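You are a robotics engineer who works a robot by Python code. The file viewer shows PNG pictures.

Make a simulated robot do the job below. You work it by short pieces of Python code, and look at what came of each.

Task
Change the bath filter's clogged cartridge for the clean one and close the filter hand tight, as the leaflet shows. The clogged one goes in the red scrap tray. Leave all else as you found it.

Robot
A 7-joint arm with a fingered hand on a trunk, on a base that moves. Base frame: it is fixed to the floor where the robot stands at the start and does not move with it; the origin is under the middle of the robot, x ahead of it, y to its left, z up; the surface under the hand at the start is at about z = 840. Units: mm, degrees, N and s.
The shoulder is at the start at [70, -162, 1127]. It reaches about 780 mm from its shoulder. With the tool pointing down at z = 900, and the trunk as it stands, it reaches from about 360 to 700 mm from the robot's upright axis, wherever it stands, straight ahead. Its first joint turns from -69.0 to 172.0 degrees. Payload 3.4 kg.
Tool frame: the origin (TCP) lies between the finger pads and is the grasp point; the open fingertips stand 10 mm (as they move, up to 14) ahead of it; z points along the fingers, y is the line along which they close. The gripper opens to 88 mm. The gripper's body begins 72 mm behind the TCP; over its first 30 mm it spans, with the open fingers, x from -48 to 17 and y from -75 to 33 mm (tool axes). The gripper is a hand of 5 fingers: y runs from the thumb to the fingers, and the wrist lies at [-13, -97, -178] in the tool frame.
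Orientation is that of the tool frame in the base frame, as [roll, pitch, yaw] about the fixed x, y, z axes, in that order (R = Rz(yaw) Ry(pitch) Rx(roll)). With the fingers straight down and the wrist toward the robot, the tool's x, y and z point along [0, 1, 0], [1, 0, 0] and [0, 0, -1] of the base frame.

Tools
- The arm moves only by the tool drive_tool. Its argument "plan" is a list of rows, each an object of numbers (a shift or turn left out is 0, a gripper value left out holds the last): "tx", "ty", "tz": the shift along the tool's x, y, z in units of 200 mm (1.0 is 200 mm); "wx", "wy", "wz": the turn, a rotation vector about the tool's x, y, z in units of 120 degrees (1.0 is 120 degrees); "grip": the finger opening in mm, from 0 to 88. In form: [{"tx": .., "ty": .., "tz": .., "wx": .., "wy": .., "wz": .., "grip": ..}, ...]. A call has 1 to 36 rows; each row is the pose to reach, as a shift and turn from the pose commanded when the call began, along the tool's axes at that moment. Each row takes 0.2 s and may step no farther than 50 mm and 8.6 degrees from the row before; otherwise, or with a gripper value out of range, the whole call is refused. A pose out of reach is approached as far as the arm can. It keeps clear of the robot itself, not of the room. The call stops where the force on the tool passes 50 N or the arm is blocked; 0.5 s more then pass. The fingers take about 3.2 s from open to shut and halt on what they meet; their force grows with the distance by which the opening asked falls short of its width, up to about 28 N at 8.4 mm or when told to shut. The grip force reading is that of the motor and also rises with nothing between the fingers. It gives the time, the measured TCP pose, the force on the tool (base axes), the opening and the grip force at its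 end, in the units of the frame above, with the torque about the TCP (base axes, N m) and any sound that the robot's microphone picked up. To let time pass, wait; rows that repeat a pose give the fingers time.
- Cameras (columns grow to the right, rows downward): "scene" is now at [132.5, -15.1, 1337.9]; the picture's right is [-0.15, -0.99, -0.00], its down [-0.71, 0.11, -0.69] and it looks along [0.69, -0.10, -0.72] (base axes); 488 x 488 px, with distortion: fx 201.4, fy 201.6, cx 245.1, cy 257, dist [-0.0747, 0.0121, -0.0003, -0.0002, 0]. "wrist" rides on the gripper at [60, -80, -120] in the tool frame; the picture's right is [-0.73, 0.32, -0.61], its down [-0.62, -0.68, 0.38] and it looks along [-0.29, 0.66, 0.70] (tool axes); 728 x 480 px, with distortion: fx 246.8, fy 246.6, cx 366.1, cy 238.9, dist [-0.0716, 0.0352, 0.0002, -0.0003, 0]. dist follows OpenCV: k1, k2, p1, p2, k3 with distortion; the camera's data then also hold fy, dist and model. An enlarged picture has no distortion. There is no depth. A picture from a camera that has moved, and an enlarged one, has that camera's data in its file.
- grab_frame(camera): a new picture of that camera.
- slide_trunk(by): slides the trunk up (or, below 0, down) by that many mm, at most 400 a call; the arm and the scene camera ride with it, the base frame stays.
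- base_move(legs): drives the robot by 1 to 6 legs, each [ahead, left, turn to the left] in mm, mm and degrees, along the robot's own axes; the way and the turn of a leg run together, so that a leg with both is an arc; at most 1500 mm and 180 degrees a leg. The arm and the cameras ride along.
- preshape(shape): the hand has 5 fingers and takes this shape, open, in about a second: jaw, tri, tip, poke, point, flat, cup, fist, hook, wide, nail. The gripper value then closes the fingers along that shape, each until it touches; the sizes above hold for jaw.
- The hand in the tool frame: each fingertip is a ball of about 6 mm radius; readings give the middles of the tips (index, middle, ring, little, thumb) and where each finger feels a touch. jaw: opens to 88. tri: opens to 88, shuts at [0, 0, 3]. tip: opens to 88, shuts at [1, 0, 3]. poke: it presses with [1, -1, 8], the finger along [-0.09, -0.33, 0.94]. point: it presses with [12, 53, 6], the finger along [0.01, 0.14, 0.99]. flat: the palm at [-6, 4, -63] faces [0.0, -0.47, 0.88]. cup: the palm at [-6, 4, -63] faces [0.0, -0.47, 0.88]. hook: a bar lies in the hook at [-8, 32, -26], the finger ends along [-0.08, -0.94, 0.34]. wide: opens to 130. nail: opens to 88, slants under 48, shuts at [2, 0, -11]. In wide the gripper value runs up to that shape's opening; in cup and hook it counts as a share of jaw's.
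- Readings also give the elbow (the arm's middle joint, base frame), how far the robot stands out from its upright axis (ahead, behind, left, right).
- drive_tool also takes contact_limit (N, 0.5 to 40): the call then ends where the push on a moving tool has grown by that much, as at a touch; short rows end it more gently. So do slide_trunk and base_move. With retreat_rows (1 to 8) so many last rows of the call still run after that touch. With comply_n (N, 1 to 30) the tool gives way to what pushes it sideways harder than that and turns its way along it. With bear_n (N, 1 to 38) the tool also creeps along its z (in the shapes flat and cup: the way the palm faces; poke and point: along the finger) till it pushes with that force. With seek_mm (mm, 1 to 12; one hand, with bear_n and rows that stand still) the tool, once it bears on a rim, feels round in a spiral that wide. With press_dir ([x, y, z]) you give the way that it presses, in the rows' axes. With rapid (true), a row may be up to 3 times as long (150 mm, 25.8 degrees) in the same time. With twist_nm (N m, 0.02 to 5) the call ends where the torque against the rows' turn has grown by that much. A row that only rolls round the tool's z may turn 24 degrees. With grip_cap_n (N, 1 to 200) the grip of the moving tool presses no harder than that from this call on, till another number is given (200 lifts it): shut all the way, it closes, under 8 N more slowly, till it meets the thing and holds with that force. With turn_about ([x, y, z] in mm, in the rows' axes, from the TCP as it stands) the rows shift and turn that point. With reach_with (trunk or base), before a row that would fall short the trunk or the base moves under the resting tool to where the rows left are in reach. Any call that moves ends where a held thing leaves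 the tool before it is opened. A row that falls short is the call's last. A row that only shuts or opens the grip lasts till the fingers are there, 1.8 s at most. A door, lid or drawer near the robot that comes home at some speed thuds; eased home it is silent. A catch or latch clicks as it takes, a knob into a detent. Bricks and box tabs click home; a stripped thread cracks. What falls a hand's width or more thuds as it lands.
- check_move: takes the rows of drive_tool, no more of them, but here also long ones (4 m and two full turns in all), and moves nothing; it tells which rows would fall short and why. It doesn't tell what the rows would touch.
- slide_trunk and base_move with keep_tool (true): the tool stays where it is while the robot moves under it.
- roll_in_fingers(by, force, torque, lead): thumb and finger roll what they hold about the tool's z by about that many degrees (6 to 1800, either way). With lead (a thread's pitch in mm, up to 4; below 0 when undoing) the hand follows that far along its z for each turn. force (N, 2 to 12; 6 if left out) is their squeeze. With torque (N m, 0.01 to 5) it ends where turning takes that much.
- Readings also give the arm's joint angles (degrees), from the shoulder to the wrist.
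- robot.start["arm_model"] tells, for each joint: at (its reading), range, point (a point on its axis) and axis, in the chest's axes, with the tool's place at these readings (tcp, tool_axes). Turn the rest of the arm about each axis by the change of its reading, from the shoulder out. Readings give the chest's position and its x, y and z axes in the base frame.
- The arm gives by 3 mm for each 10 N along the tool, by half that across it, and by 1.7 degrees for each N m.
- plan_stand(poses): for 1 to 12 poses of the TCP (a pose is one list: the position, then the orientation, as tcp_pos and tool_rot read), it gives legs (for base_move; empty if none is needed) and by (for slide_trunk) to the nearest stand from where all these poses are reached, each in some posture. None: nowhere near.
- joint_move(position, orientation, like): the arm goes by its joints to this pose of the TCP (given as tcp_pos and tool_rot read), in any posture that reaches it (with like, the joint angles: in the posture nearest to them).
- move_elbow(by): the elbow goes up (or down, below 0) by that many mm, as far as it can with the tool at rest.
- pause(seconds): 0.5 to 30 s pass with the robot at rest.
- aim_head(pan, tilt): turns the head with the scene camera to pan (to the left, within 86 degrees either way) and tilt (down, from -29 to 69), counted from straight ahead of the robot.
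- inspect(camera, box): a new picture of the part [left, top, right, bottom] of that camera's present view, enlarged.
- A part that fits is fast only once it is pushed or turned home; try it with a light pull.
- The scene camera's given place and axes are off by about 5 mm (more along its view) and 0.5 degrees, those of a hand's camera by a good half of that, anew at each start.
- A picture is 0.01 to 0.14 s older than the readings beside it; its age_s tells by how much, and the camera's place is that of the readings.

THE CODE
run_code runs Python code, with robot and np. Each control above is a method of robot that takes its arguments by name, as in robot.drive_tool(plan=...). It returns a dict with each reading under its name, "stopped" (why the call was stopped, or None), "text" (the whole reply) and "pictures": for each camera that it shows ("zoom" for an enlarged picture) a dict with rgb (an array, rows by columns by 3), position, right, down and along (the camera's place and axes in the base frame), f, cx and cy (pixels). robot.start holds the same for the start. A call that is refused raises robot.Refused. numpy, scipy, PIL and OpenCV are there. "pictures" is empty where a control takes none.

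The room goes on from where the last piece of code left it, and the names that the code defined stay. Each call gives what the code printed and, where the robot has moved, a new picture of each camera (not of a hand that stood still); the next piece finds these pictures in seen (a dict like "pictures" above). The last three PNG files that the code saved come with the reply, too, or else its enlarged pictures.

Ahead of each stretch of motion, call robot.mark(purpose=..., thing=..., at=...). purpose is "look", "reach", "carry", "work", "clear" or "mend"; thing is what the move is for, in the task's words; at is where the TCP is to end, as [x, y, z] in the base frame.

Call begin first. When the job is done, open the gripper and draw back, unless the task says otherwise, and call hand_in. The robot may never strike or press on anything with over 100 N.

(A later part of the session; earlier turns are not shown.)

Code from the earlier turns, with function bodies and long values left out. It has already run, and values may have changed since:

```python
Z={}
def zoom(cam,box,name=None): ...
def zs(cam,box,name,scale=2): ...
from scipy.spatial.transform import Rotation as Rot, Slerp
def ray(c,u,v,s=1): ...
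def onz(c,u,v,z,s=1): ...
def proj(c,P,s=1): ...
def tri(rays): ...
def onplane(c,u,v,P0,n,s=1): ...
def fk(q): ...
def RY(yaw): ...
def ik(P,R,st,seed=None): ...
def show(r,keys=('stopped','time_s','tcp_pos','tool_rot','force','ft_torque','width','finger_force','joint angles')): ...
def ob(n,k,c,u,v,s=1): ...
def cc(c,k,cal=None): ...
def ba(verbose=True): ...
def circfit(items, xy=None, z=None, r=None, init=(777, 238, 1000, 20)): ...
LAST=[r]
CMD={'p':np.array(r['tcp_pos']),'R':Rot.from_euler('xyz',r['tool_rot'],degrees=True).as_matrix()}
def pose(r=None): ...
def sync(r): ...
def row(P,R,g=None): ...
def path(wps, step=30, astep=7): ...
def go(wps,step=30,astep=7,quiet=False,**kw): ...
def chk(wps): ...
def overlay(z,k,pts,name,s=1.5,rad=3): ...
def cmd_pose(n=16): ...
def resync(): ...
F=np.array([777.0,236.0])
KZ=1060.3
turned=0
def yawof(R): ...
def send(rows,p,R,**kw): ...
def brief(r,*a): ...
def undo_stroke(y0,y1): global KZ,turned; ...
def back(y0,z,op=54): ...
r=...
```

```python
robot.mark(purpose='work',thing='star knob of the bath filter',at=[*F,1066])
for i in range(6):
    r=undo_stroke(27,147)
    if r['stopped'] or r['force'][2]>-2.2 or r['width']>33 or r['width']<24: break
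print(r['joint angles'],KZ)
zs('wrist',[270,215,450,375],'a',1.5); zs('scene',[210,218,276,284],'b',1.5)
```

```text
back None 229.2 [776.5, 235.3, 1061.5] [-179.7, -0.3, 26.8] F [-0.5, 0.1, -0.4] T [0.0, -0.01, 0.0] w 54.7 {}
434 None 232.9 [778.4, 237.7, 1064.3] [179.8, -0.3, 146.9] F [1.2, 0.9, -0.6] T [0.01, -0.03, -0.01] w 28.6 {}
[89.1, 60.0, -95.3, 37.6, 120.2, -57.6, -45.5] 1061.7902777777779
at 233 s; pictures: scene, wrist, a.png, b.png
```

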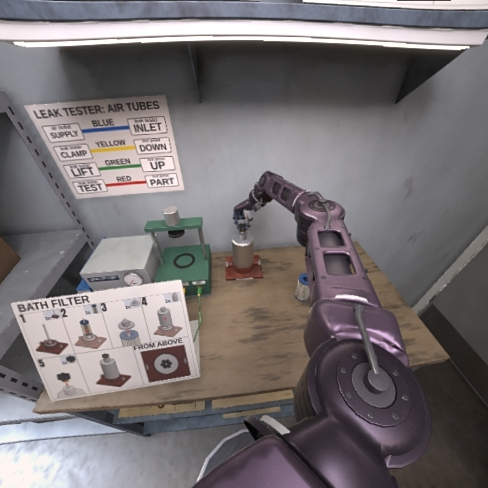

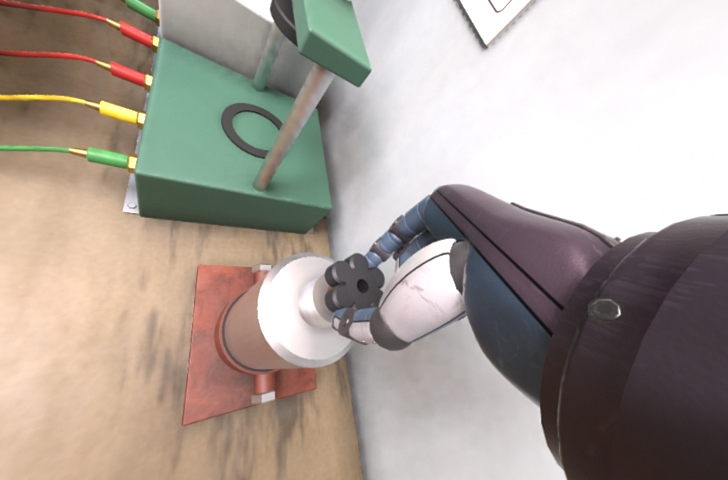

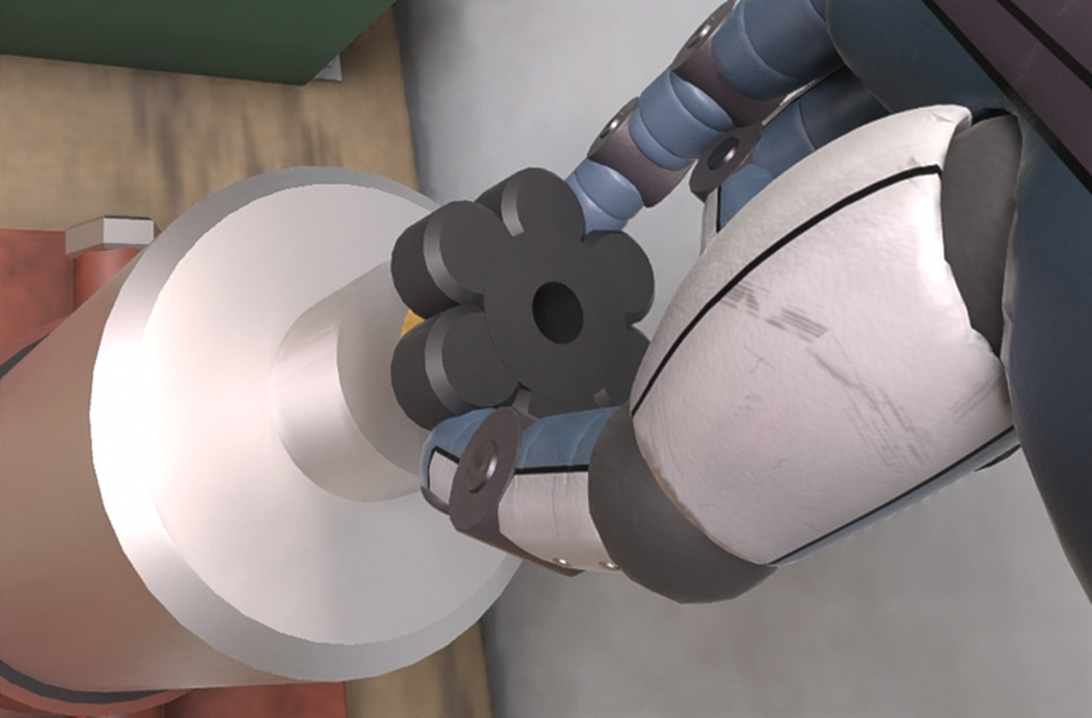

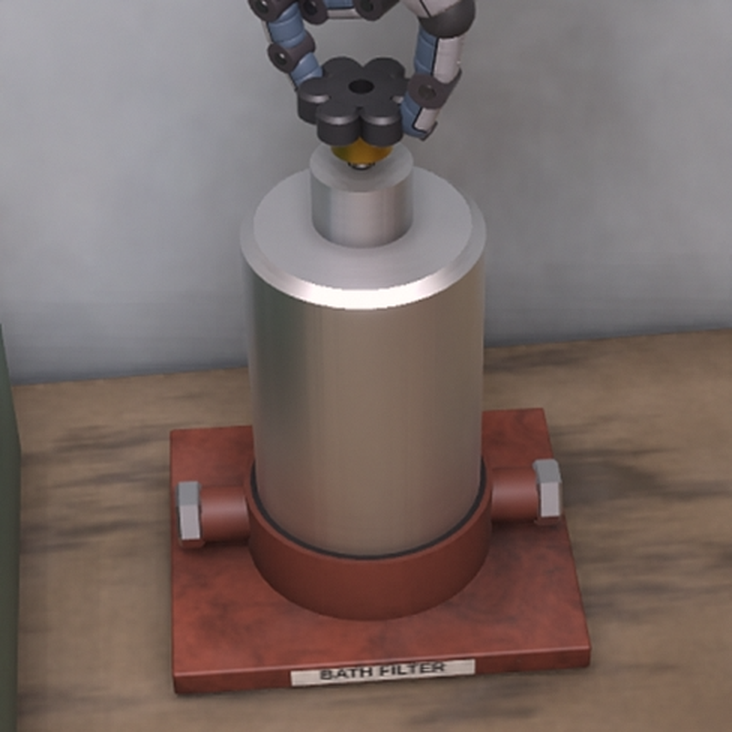

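```python
zKnobHeld=Z['a']
PK=np.array([620,260.])
robot.mark(purpose='carry',thing='star knob of the bath filter',at=[*PK,861])
r=go([([*F,1088],147,0,6)],contact_limit=6)
zs('wrist',[270,215,450,375],'a',1.5); zs('scene',[210,200,276,266],'b',2)
chk([([720,240,1090],125),([650,255,1040],105),([*PK,960],100),([*PK,860],100)])
```

```text
{'stopped': 'stopped in row 4: the held thing left the tool; the commanded pose is now the measured one', 'time_s': 234.3, 'tcp_pos': [777.0, 236.3, 1088.4], 'tool_rot': [179.9, -0.3, 146.7], 'force': [-0.6, 0.3, -0.7], 'ft_torque': [0.02, 0.01, 0.01], 'width': 13.5, 'finger_force': 0.0, 'joint angles': [92.6, 60.5, -95.3, 38.6, 117.6, -60.3, -43.2]}
  + {"joints allow a turn about the tool's z of": [120.0, 0.0], 'heard': 'thud', 'stopped in row 4': 'the held thing left the tool; the commanded pose is now the measured one'}
every row is in reach
fingertips at the last pose, as now bent (base frame): [[623.0, 261.0, 856.0], [618.0, 252.0, 899.0], [617.0, 238.0, 906.0], [618.0, 228.0, 912.0], [612.0, 258.0, 857.0]]
at 235 s; pictures: scene, wrist, a.png, b.png
```

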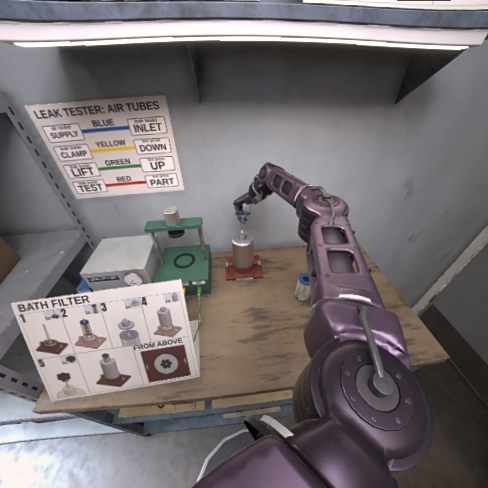

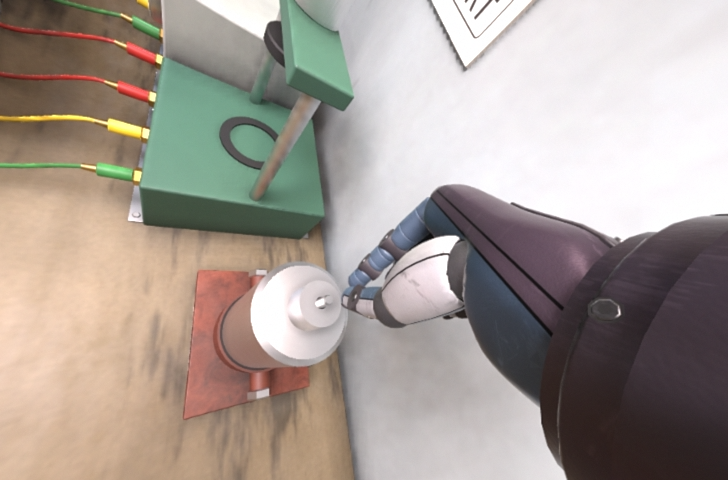

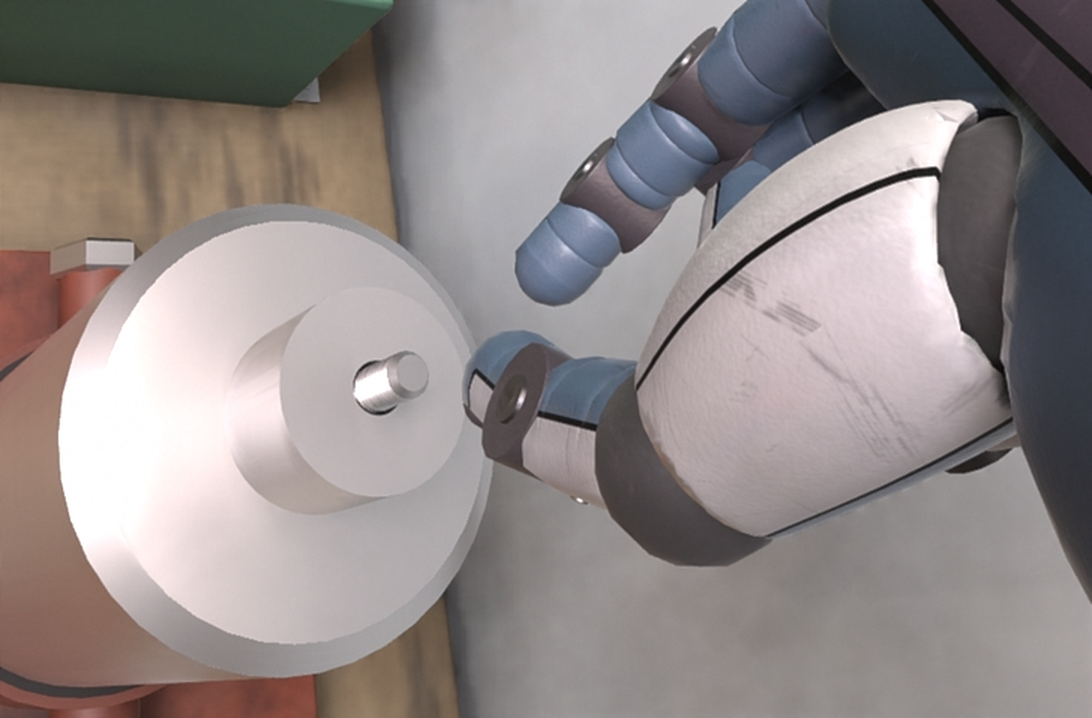

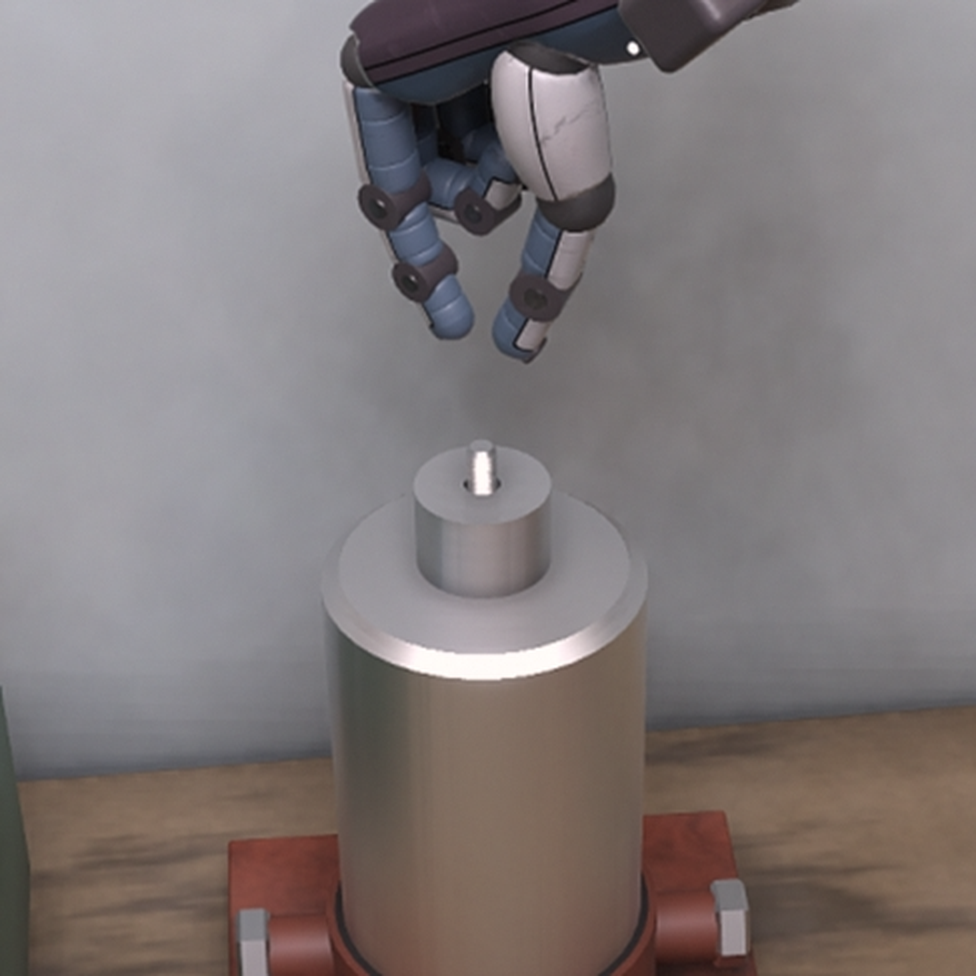

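```python
g=robot.grab_frame(camera='scene'); print(g['text'][:300])
zs('scene',[190,220,330,360],'a',2)
zs('scene',[290,220,470,400],'b',2)
zs('wrist',[0,0,480,480],'c',1.7)
```

```text
taken
at 235 s; pictures: a.png, b.png, c.png
```

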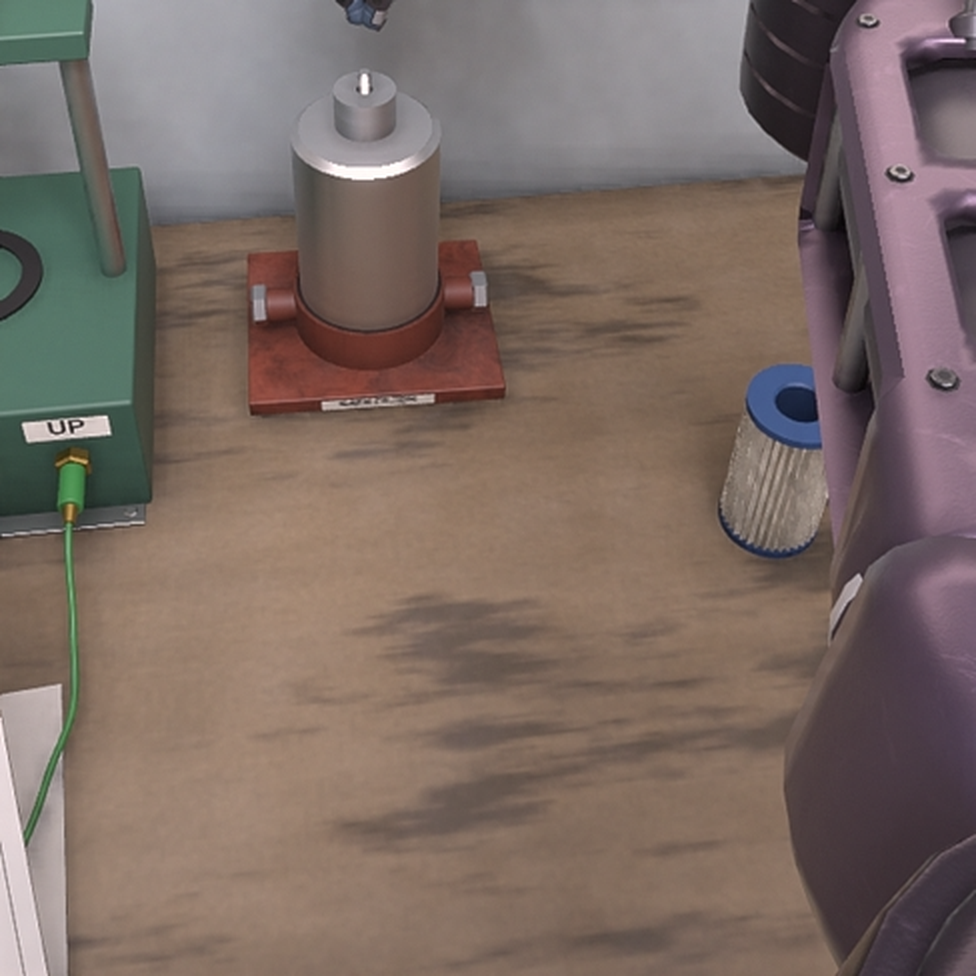

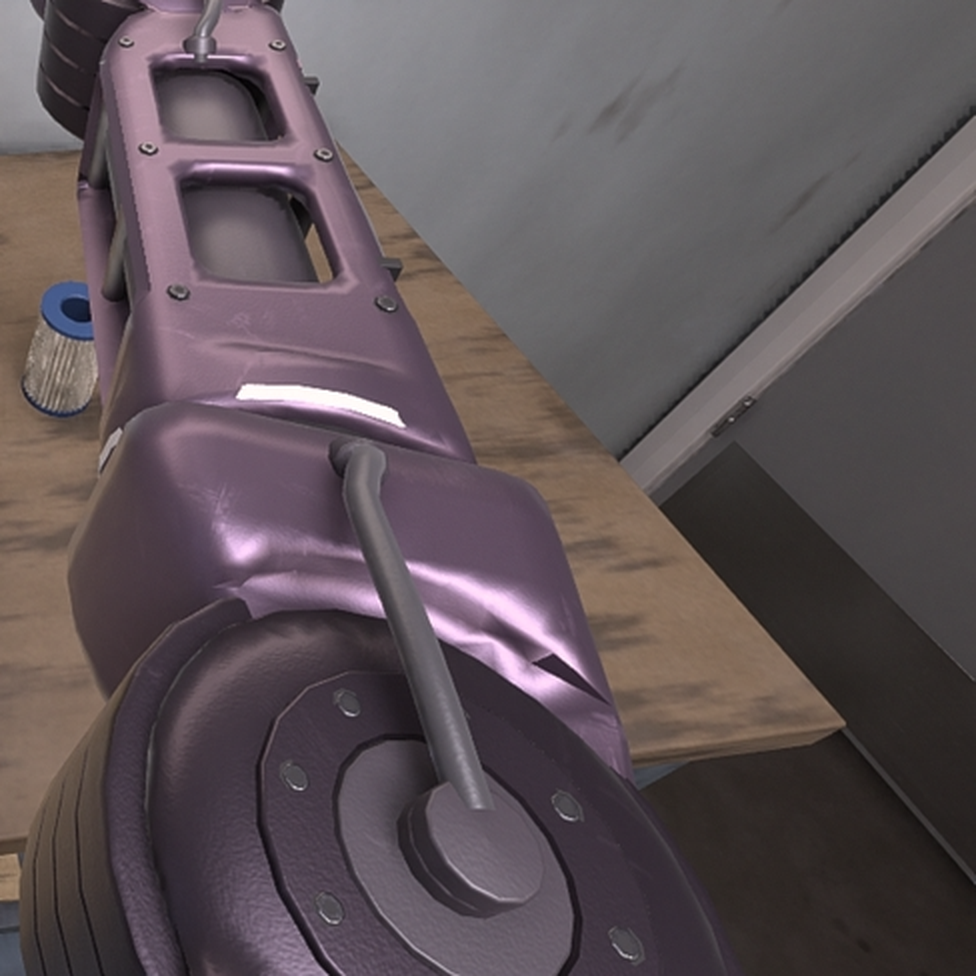

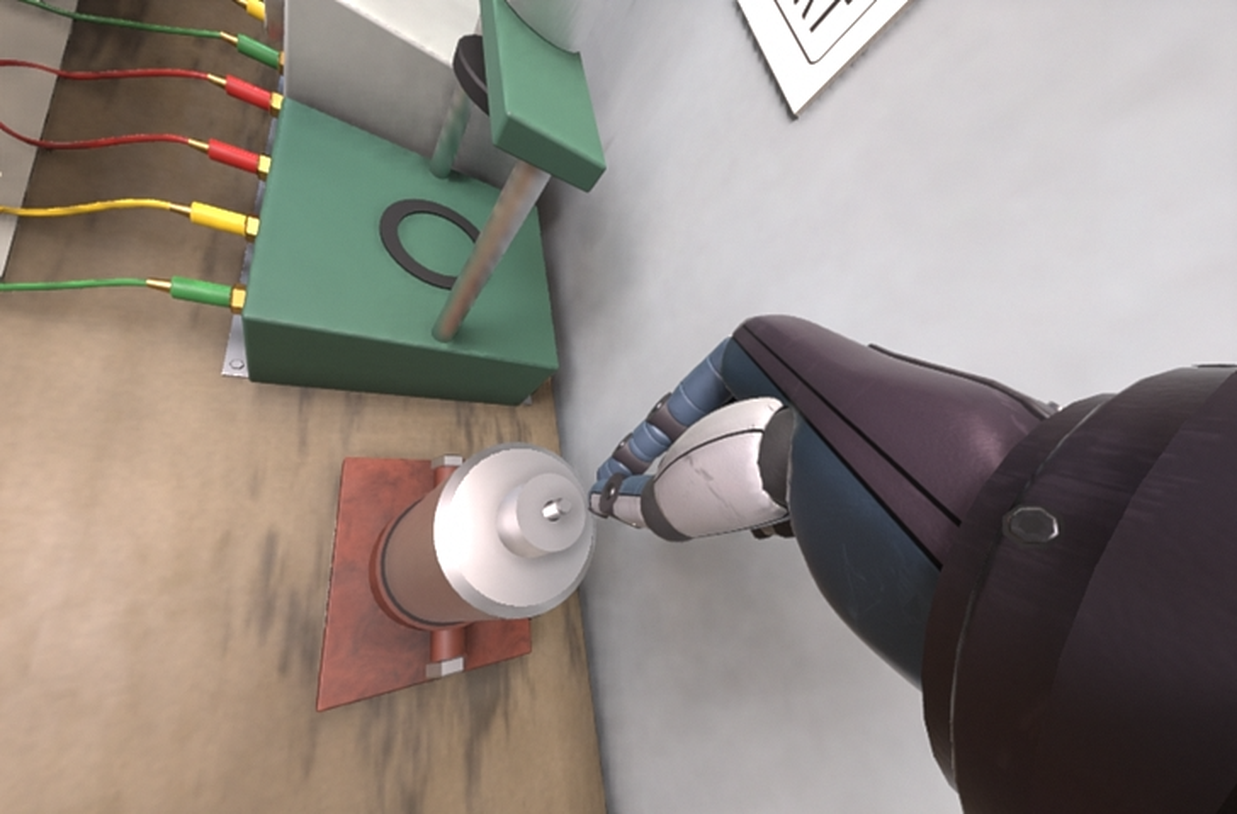

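```python
robot.mark(purpose='reach',thing='bowl of the bath filter',at=[*F,1023])
r=robot.preshape(shape='tri'); LAST[0]=r; print(r['fingertips']); resync()
r=go([([*F,1075],75,62)],astep=8); print(r['fingertips'])
zs('wrist',[180,200,420,400],'a',1.5); zs('scene',[210,200,276,266],'b',2)
```

```text
[[6.4, 46.9, 3.3], [-8.7, 42.9, 3.1], [-20.7, -5.7, -47.5], [-31.0, -7.3, -53.0], [-0.3, -48.0, 2.6]]
{'stopped': None, 'time_s': 238.5, 'tcp_pos': [778.4, 235.7, 1074.6], 'tool_rot': [179.8, 0.3, 74.9], 'force': [-0.1, 0.7, -1.0], 'ft_torque': [0.01, 0.01, -0.01], 'width': 62.8, 'finger_force': 0.0, 'joint angles': [102.2, 59.5, -114.2, 64.8, 65.9, -64.9, 71.4]}
  + {"joints allow a turn about the tool's z of": [40.0, -80.0]}
[[7.8, 36.5, 3.1], [-8.1, 37.4, 2.6], [-21.4, -5.8, -46.3], [-29.6, -7.3, -52.0], [0.0, -37.8, 3.3]]
at 238 s; pictures: scene, wrist, a.png, b.png
```

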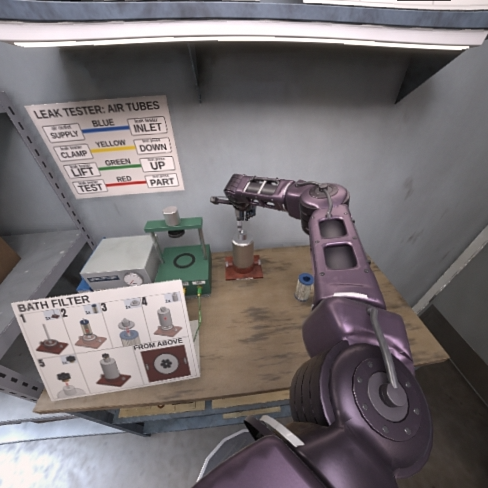

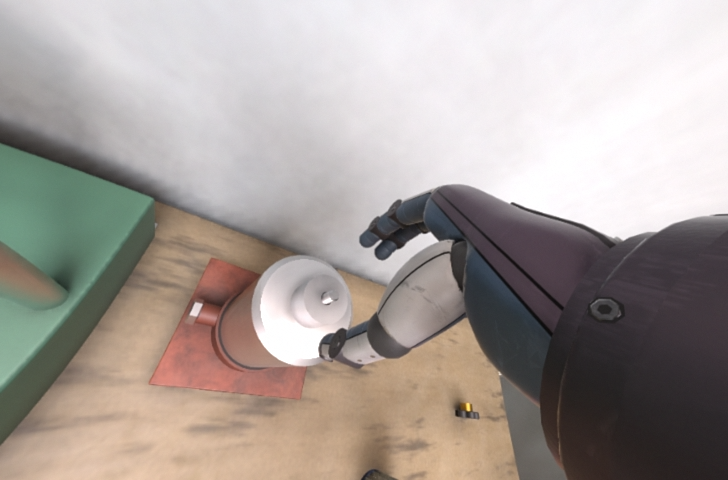

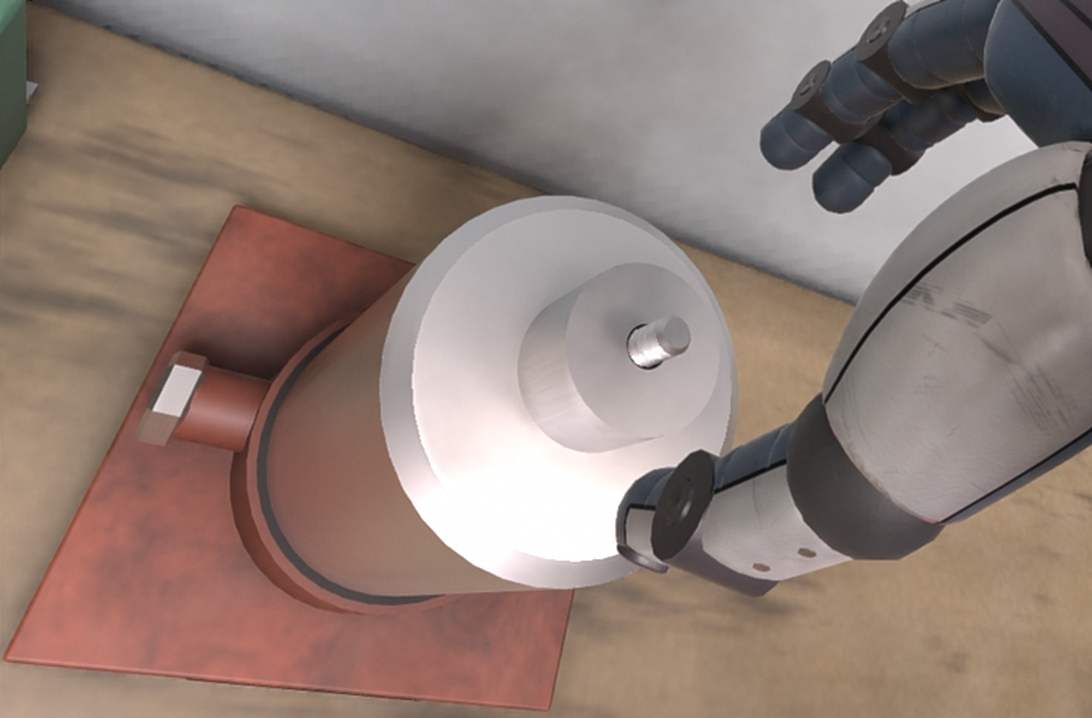

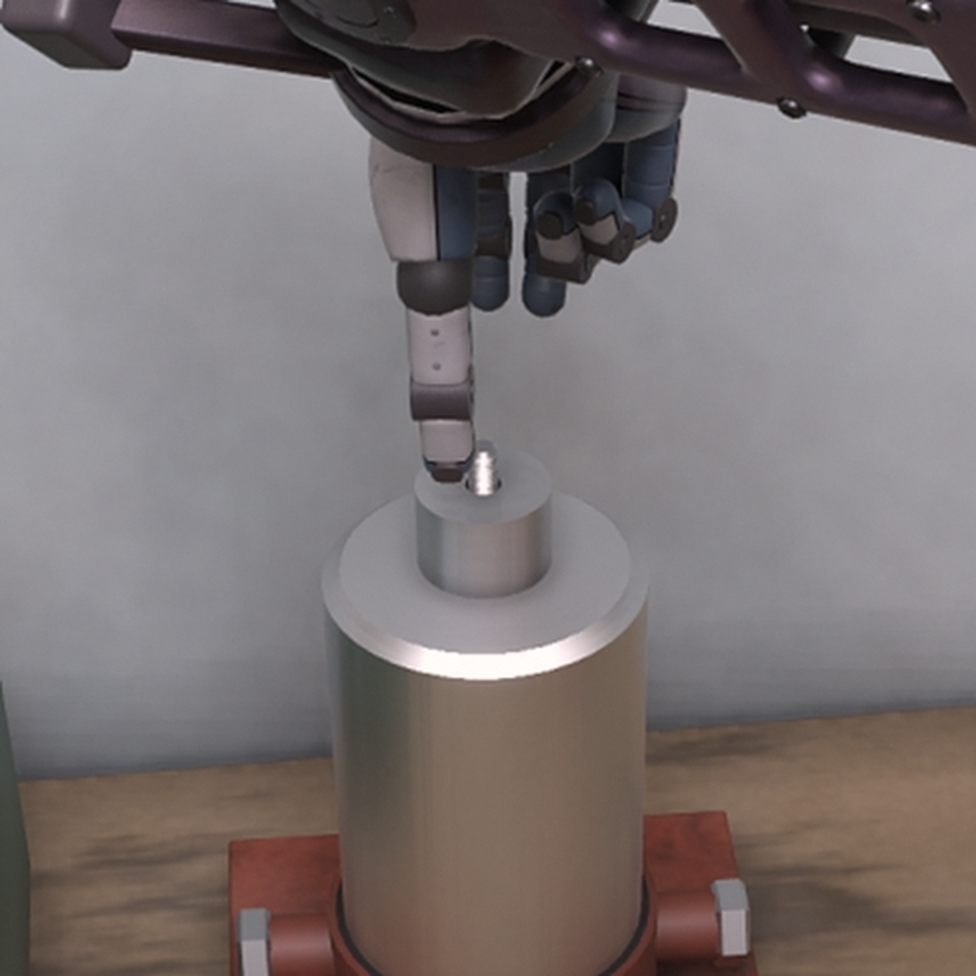

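```python
z6w=Z['a']; z6s=Z['b']
print('rod top',tri([ray(cc(z6w,'w'),676,335,1.5),ray(cc(z6s,'s'),483,444,2)]))
zk=zs('wrist',[415,375,520,445],'a',1.5)
print(onz(cc(seen['wrist'],'w'),467,412,856))
g=robot.grab_frame(camera='wrist')['pictures']['wrist']; print(np.abs(g['rgb'][395:425,450:485].astype(int)-seen['wrist']['rgb'][395:425,450:485]).mean())
```

```text
rod top (array([ 777.53,  236.32, 1047.86]), [np.float64(0.6138413158859547), np.float64(0.6138413158858638)])
[ 725.   -206.59  856.  ]
6.446031746031746
at 238 s; pictures: a.png
```

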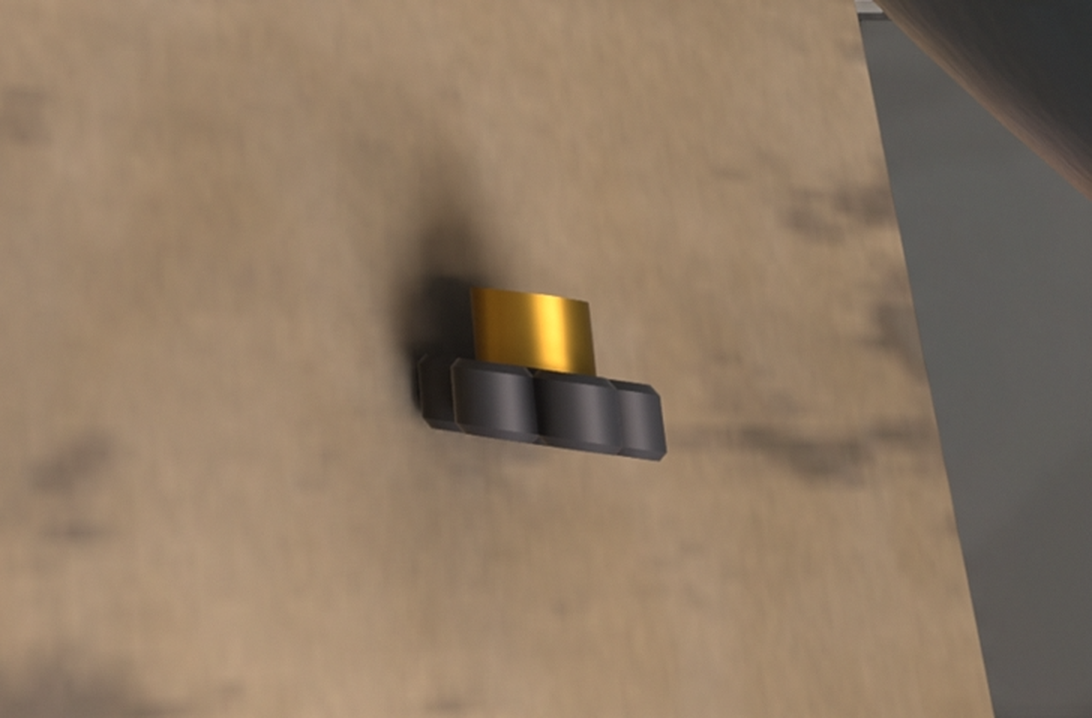

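```python
# where the knob sat in the pinch that lost it
def tocam(c,p,R):
    d=dict(c); d['position']=R.T@(np.array(c['position'])-p)
    for k in ('right','down','along'): d[k]=R.T@np.array(c[k])
    return d
WT=tocam(cc(seen['wrist'],'w'),*pose())
def wt(z):
    d=dict(z)
    for k in ('position','right','down','along'): d[k]=WT[k]
    return d
print(WT['position'],[onz(wt(zKnobHeld),557,312,zz,1.5) for zz in (-5,-4,-3,-2)])
F=np.array([777.2,236.0]); PB=np.array([755,65.])
chk([([*F,1023],100),([*F,1200],100),([*PB,1200],90),([*PB,978],90)])
r=go([([*F,1050],95,56,12),([*F,1023.5],100,54,9)]); print(r['fingertips'])
zs('wrist',[270,215,450,375],'a',1.5); zs('scene',[210,200,276,266],'b',2)
```

```text
[  58.93  -80.01 -119.46] [array([ 0.47, -3.03, -5.  ]), array([-0.04, -2.36, -4.  ]), array([-0.55, -1.69, -3.  ]), array([-1.06, -1.01, -2.  ])]
every row is in reach
fingertips at the last pose, as now bent (base frame): [[792.0, 72.0, 975.0], [792.0, 57.0, 975.0], [749.0, 44.0, 1024.0], [748.0, 35.0, 1030.0], [717.0, 65.0, 975.0]]
{'stopped': None, 'time_s': 240.0, 'tcp_pos': [777.4, 236.5, 1023.1], 'tool_rot': [-180.0, 0.3, 99.9], 'force': [-0.6, -0.7, -0.3], 'ft_torque': [-0.01, 0.01, -0.01], 'width': 54.6, 'finger_force': 0.1, 'joint angles': [95.7, 63.9, -114.3, 64.5, 74.1, -44.2, 45.3]}
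  + {"joints allow a turn about the tool's z of": [70.0, -50.0]}
[[6.8, 33.9, 3.1], [-7.6, 33.4, 3.2], [-20.9, -5.9, -47.1], [-31.0, -6.9, -52.1], [0.2, -34.2, 2.9]]
at 240 s; pictures: scene, wrist, a.png, b.png
```

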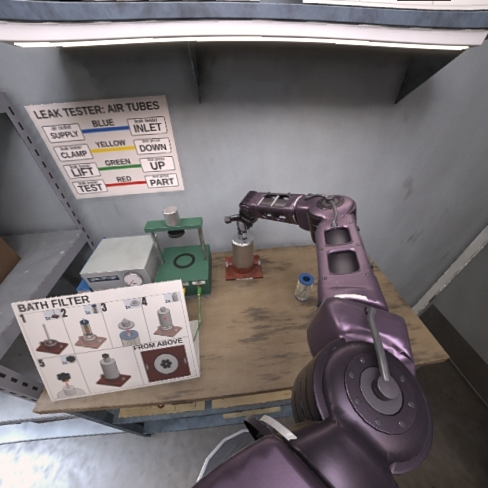

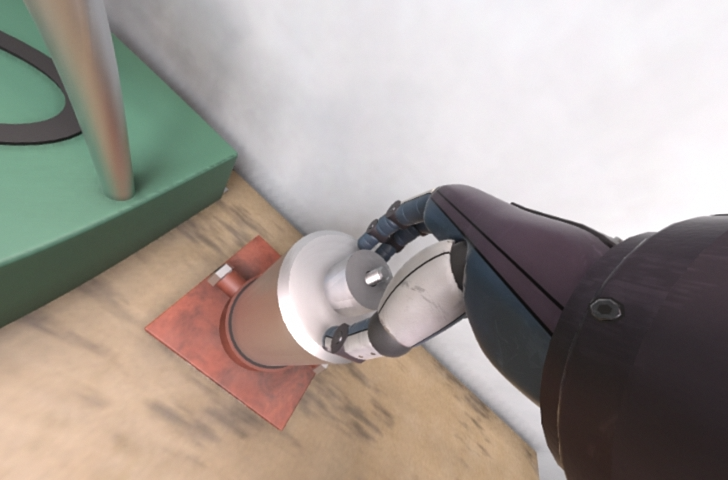

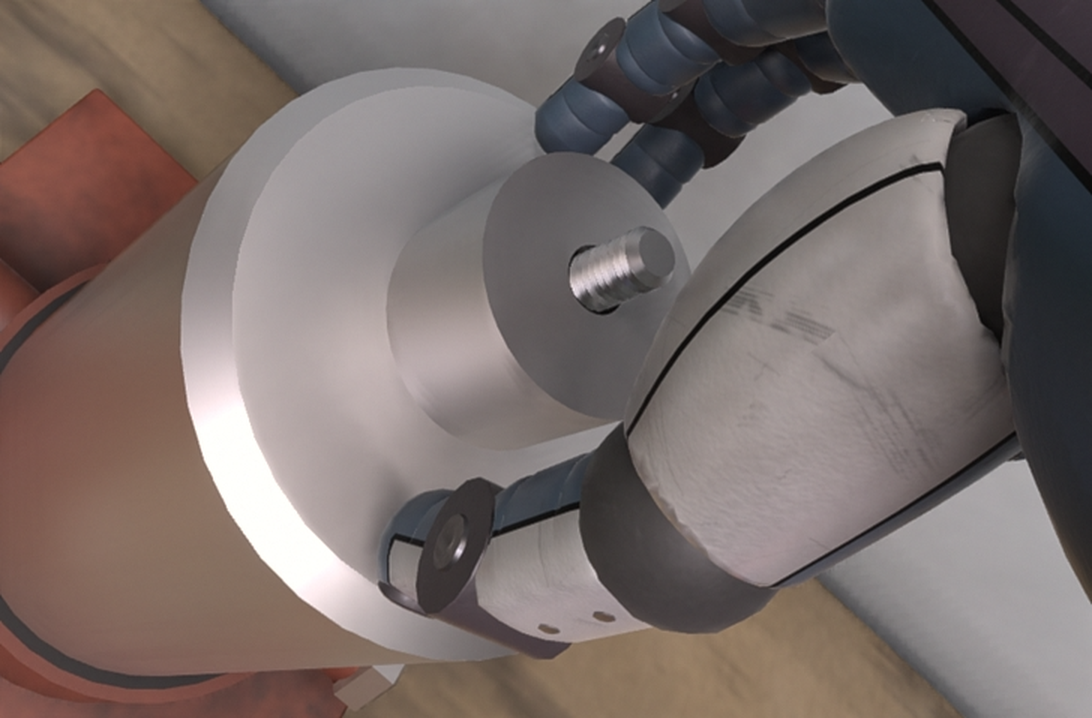

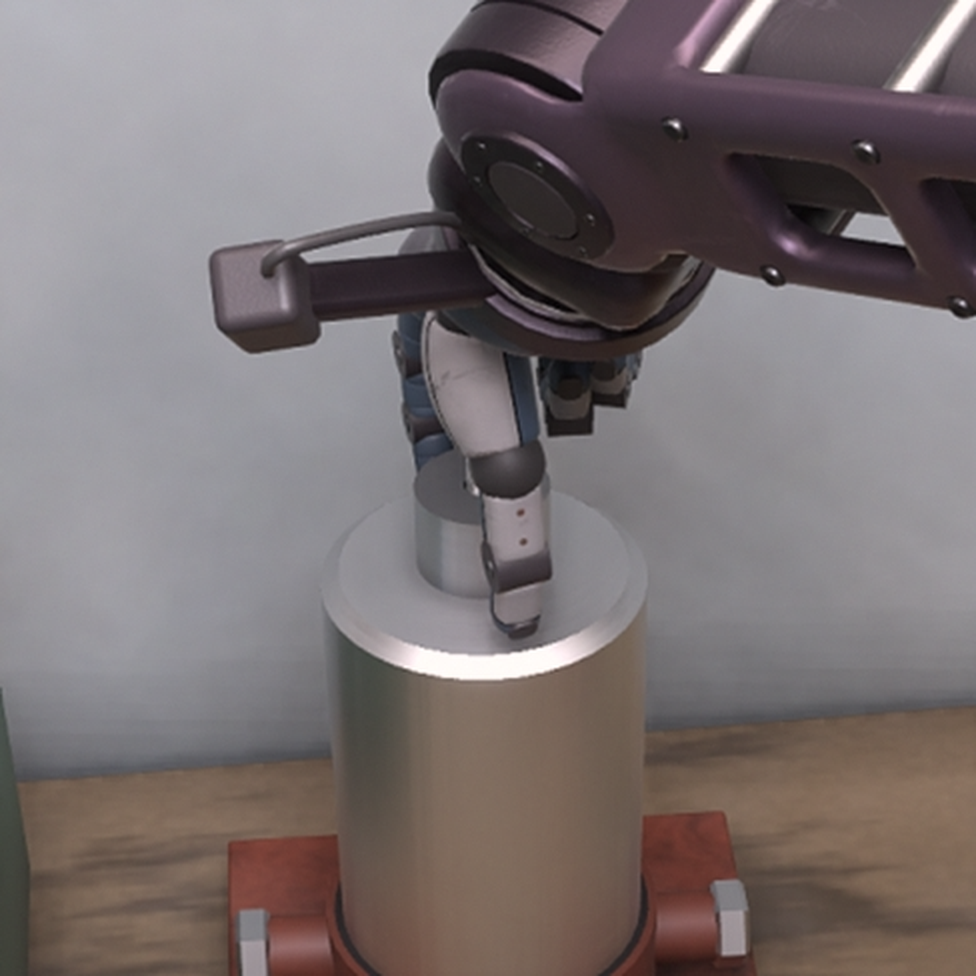

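```python
zBowlOpen=Z['a']
r=go([([*F,1023.5],100,0)],grip_cap_n=20); print(r['fingertips'])
zBowlGrip=zs('wrist',[270,215,450,375],'c',1.5)
robot.mark(purpose='carry',thing='bowl of the bath filter',at=[*PB,978])
r=go([([*F,1048],100,0,6)],contact_limit=14); print(r['fingertips'])
zs('wrist',[270,215,450,375],'a',1.5); zs('scene',[205,205,281,281],'b',2)
```

```text
{'stopped': None, 'time_s': 242.2, 'tcp_pos': [777.4, 235.2, 1022.3], 'tool_rot': [-180.0, 0.3, 99.9], 'force': [-0.6, 0.5, 0.1], 'ft_torque': [-0.03, 0.01, 0.04], 'width': 26.6, 'finger_force': 20.0, 'joint angles': [95.7, 64.1, -114.3, 64.8, 73.9, -44.3, 45.4]}
  + {'mean force': [0.15, -0.08, -0.01], 'touch': [[6.4, 19.2, 2.8], [-7.0, 17.5, 2.3], None, None, [-0.2, -16.0, 2.5]], "joints allow a turn about the tool's z of": [70.0, -50.0]}
[[6.8, 21.6, 3.2], [-8.5, 21.0, 3.2], [-21.9, -6.2, -51.1], [-29.8, -6.9, -55.4], [0.3, -20.5, 2.3]]
{'stopped': None, 'time_s': 243.6, 'tcp_pos': [777.8, 234.8, 1045.3], 'tool_rot': [-180.0, 0.3, 99.9], 'force': [-1.0, 0.2, -3.8], 'ft_torque': [0.02, 0.02, -0.01], 'width': 26.0, 'finger_force': 19.6, 'joint angles': [98.5, 64.9, -112.9, 65.8, 74.2, -47.9, 43.7]}
  + {'touch': [[7.6, 18.4, 3.7], [-7.9, 18.3, 2.0], None, None, [2.2, -16.2, 1.9]], "joints allow a turn about the tool's z of": [70.0, -50.0]}
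[[7.6, 22.2, 3.1], [-8.5, 21.0, 3.2], [-20.9, -4.8, -55.4], [-31.6, -5.6, -59.0], [-0.1, -18.8, 2.5]]
at 244 s; pictures: scene, wrist, c.png, a.png, b.png
```

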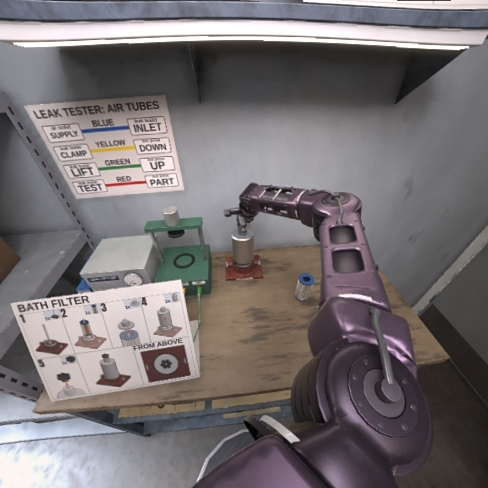

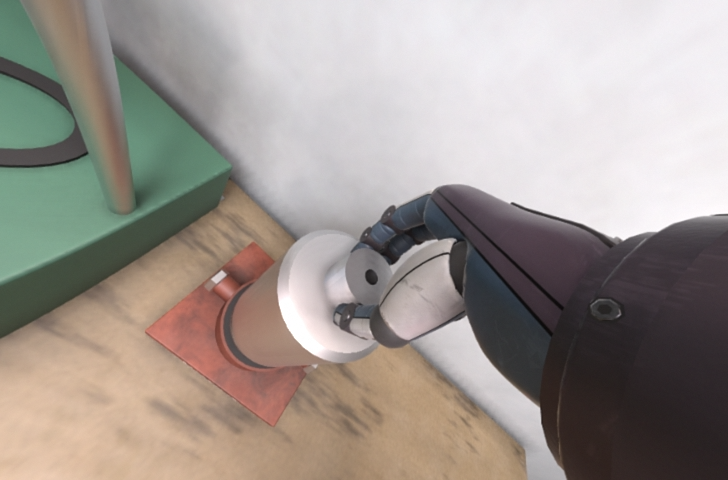

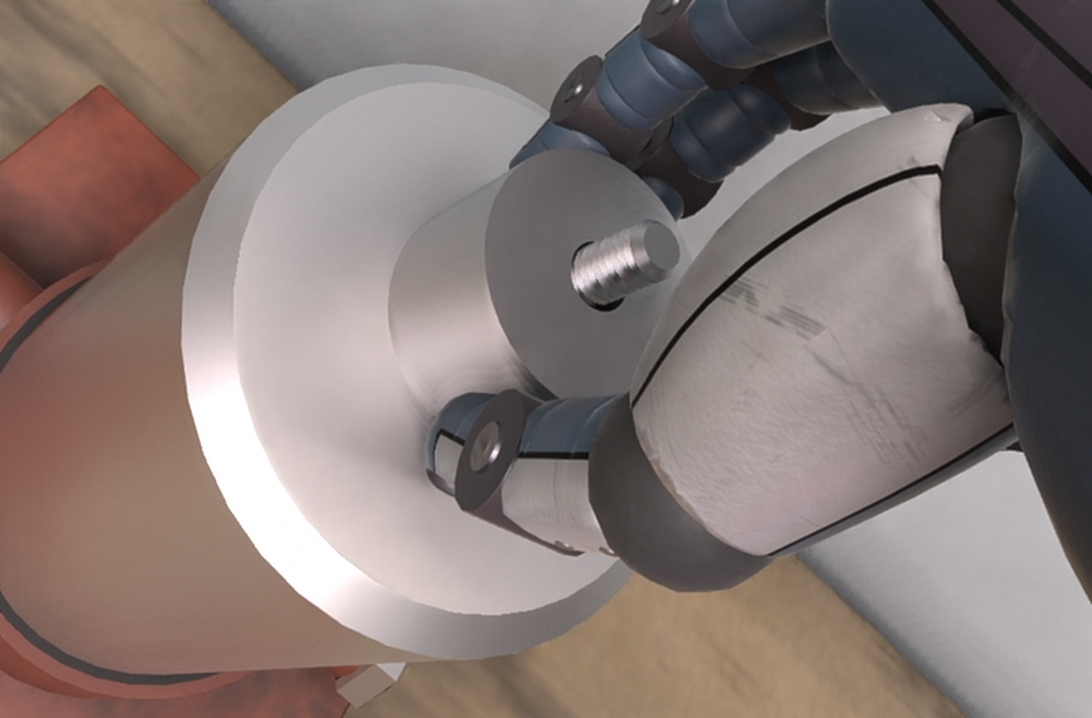

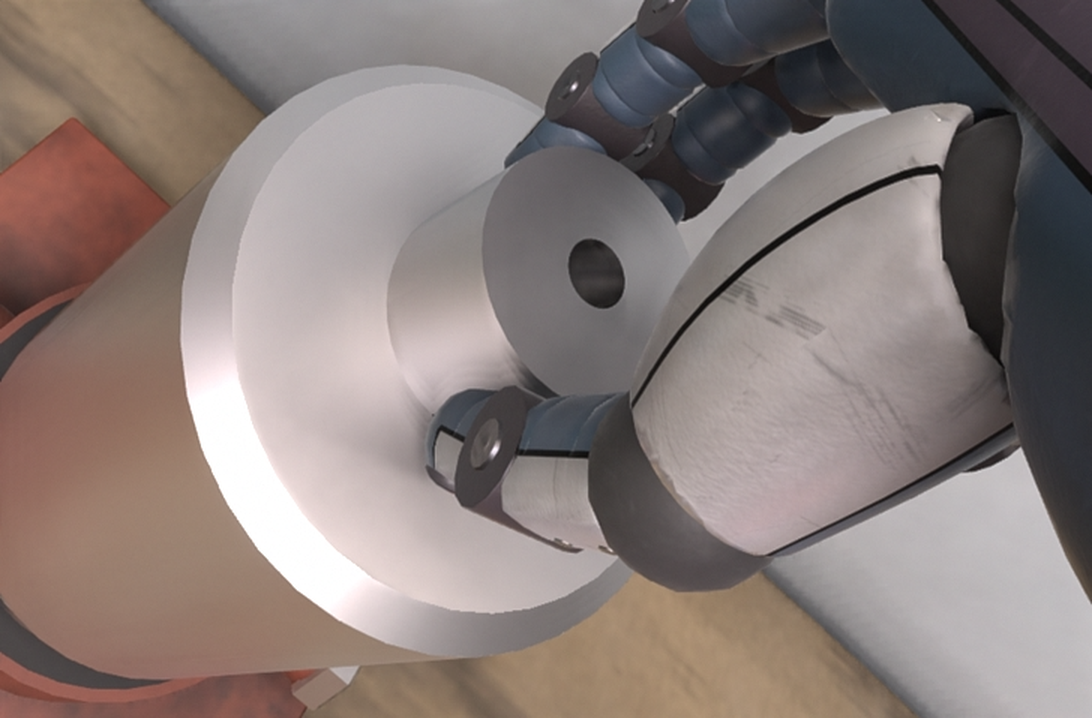

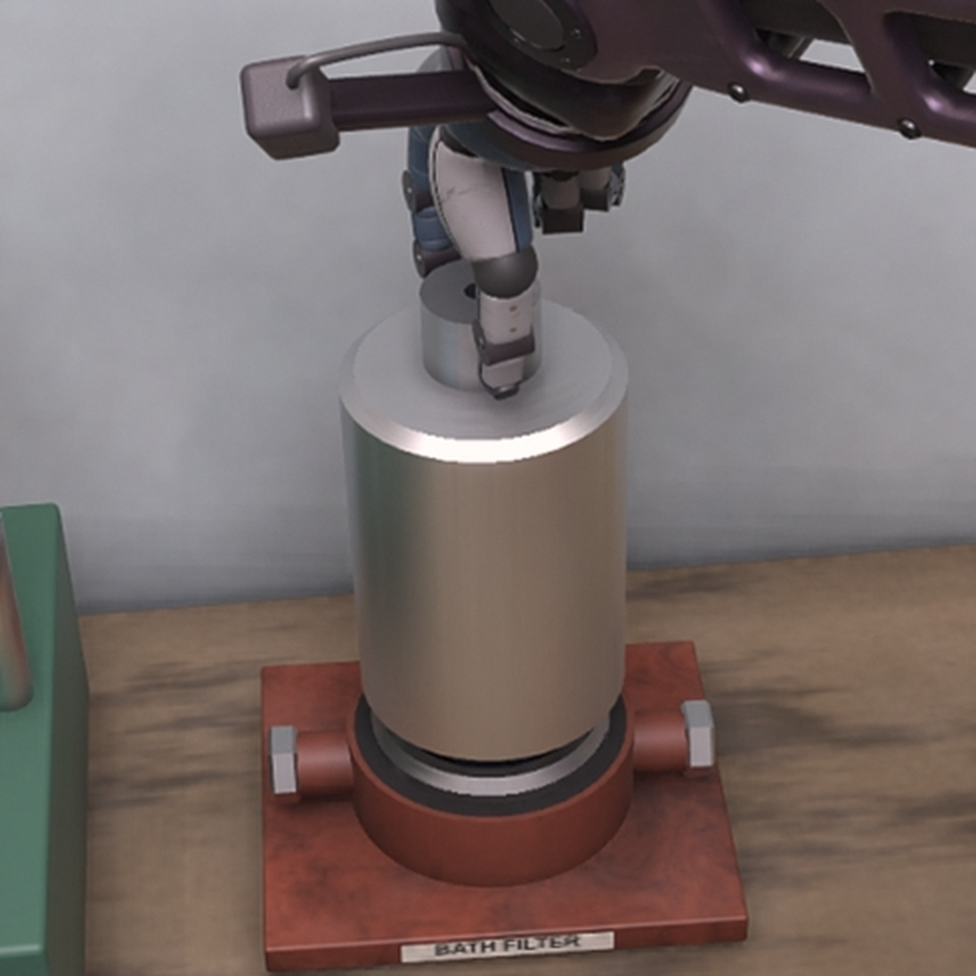

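```python
zBowlHeld=Z['a']
r=go([([*F,1060],100,0,12),([*F,1195],100,0,20),([*F,1206],100,0,12)])
zs('wrist',[270,215,450,375],'a',1.5); zs('scene',[180,160,305,285],'b',2); zs('scene',[210,218,276,284],'c',2)
```

```text
{'stopped': None, 'time_s': 245.7, 'tcp_pos': [777.6, 235.0, 1204.9], 'tool_rot': [-179.9, 0.3, 99.8], 'force': [-0.7, 0.9, -3.1], 'ft_torque': [0.02, -0.02, -0.01], 'width': 26.0, 'finger_force': 20.1, 'joint angles': [116.1, 61.7, -107.6, 60.0, 78.8, -68.7, 31.3]}
  + {'touch': [[7.7, 19.3, 2.8], [-6.7, 18.1, 2.9], None, None, [1.3, -15.9, 1.8]], "joints allow a turn about the tool's z of": [50.0, -40.0]}
at 246 s; pictures: scene, wrist, a.png, b.png, c.png
```

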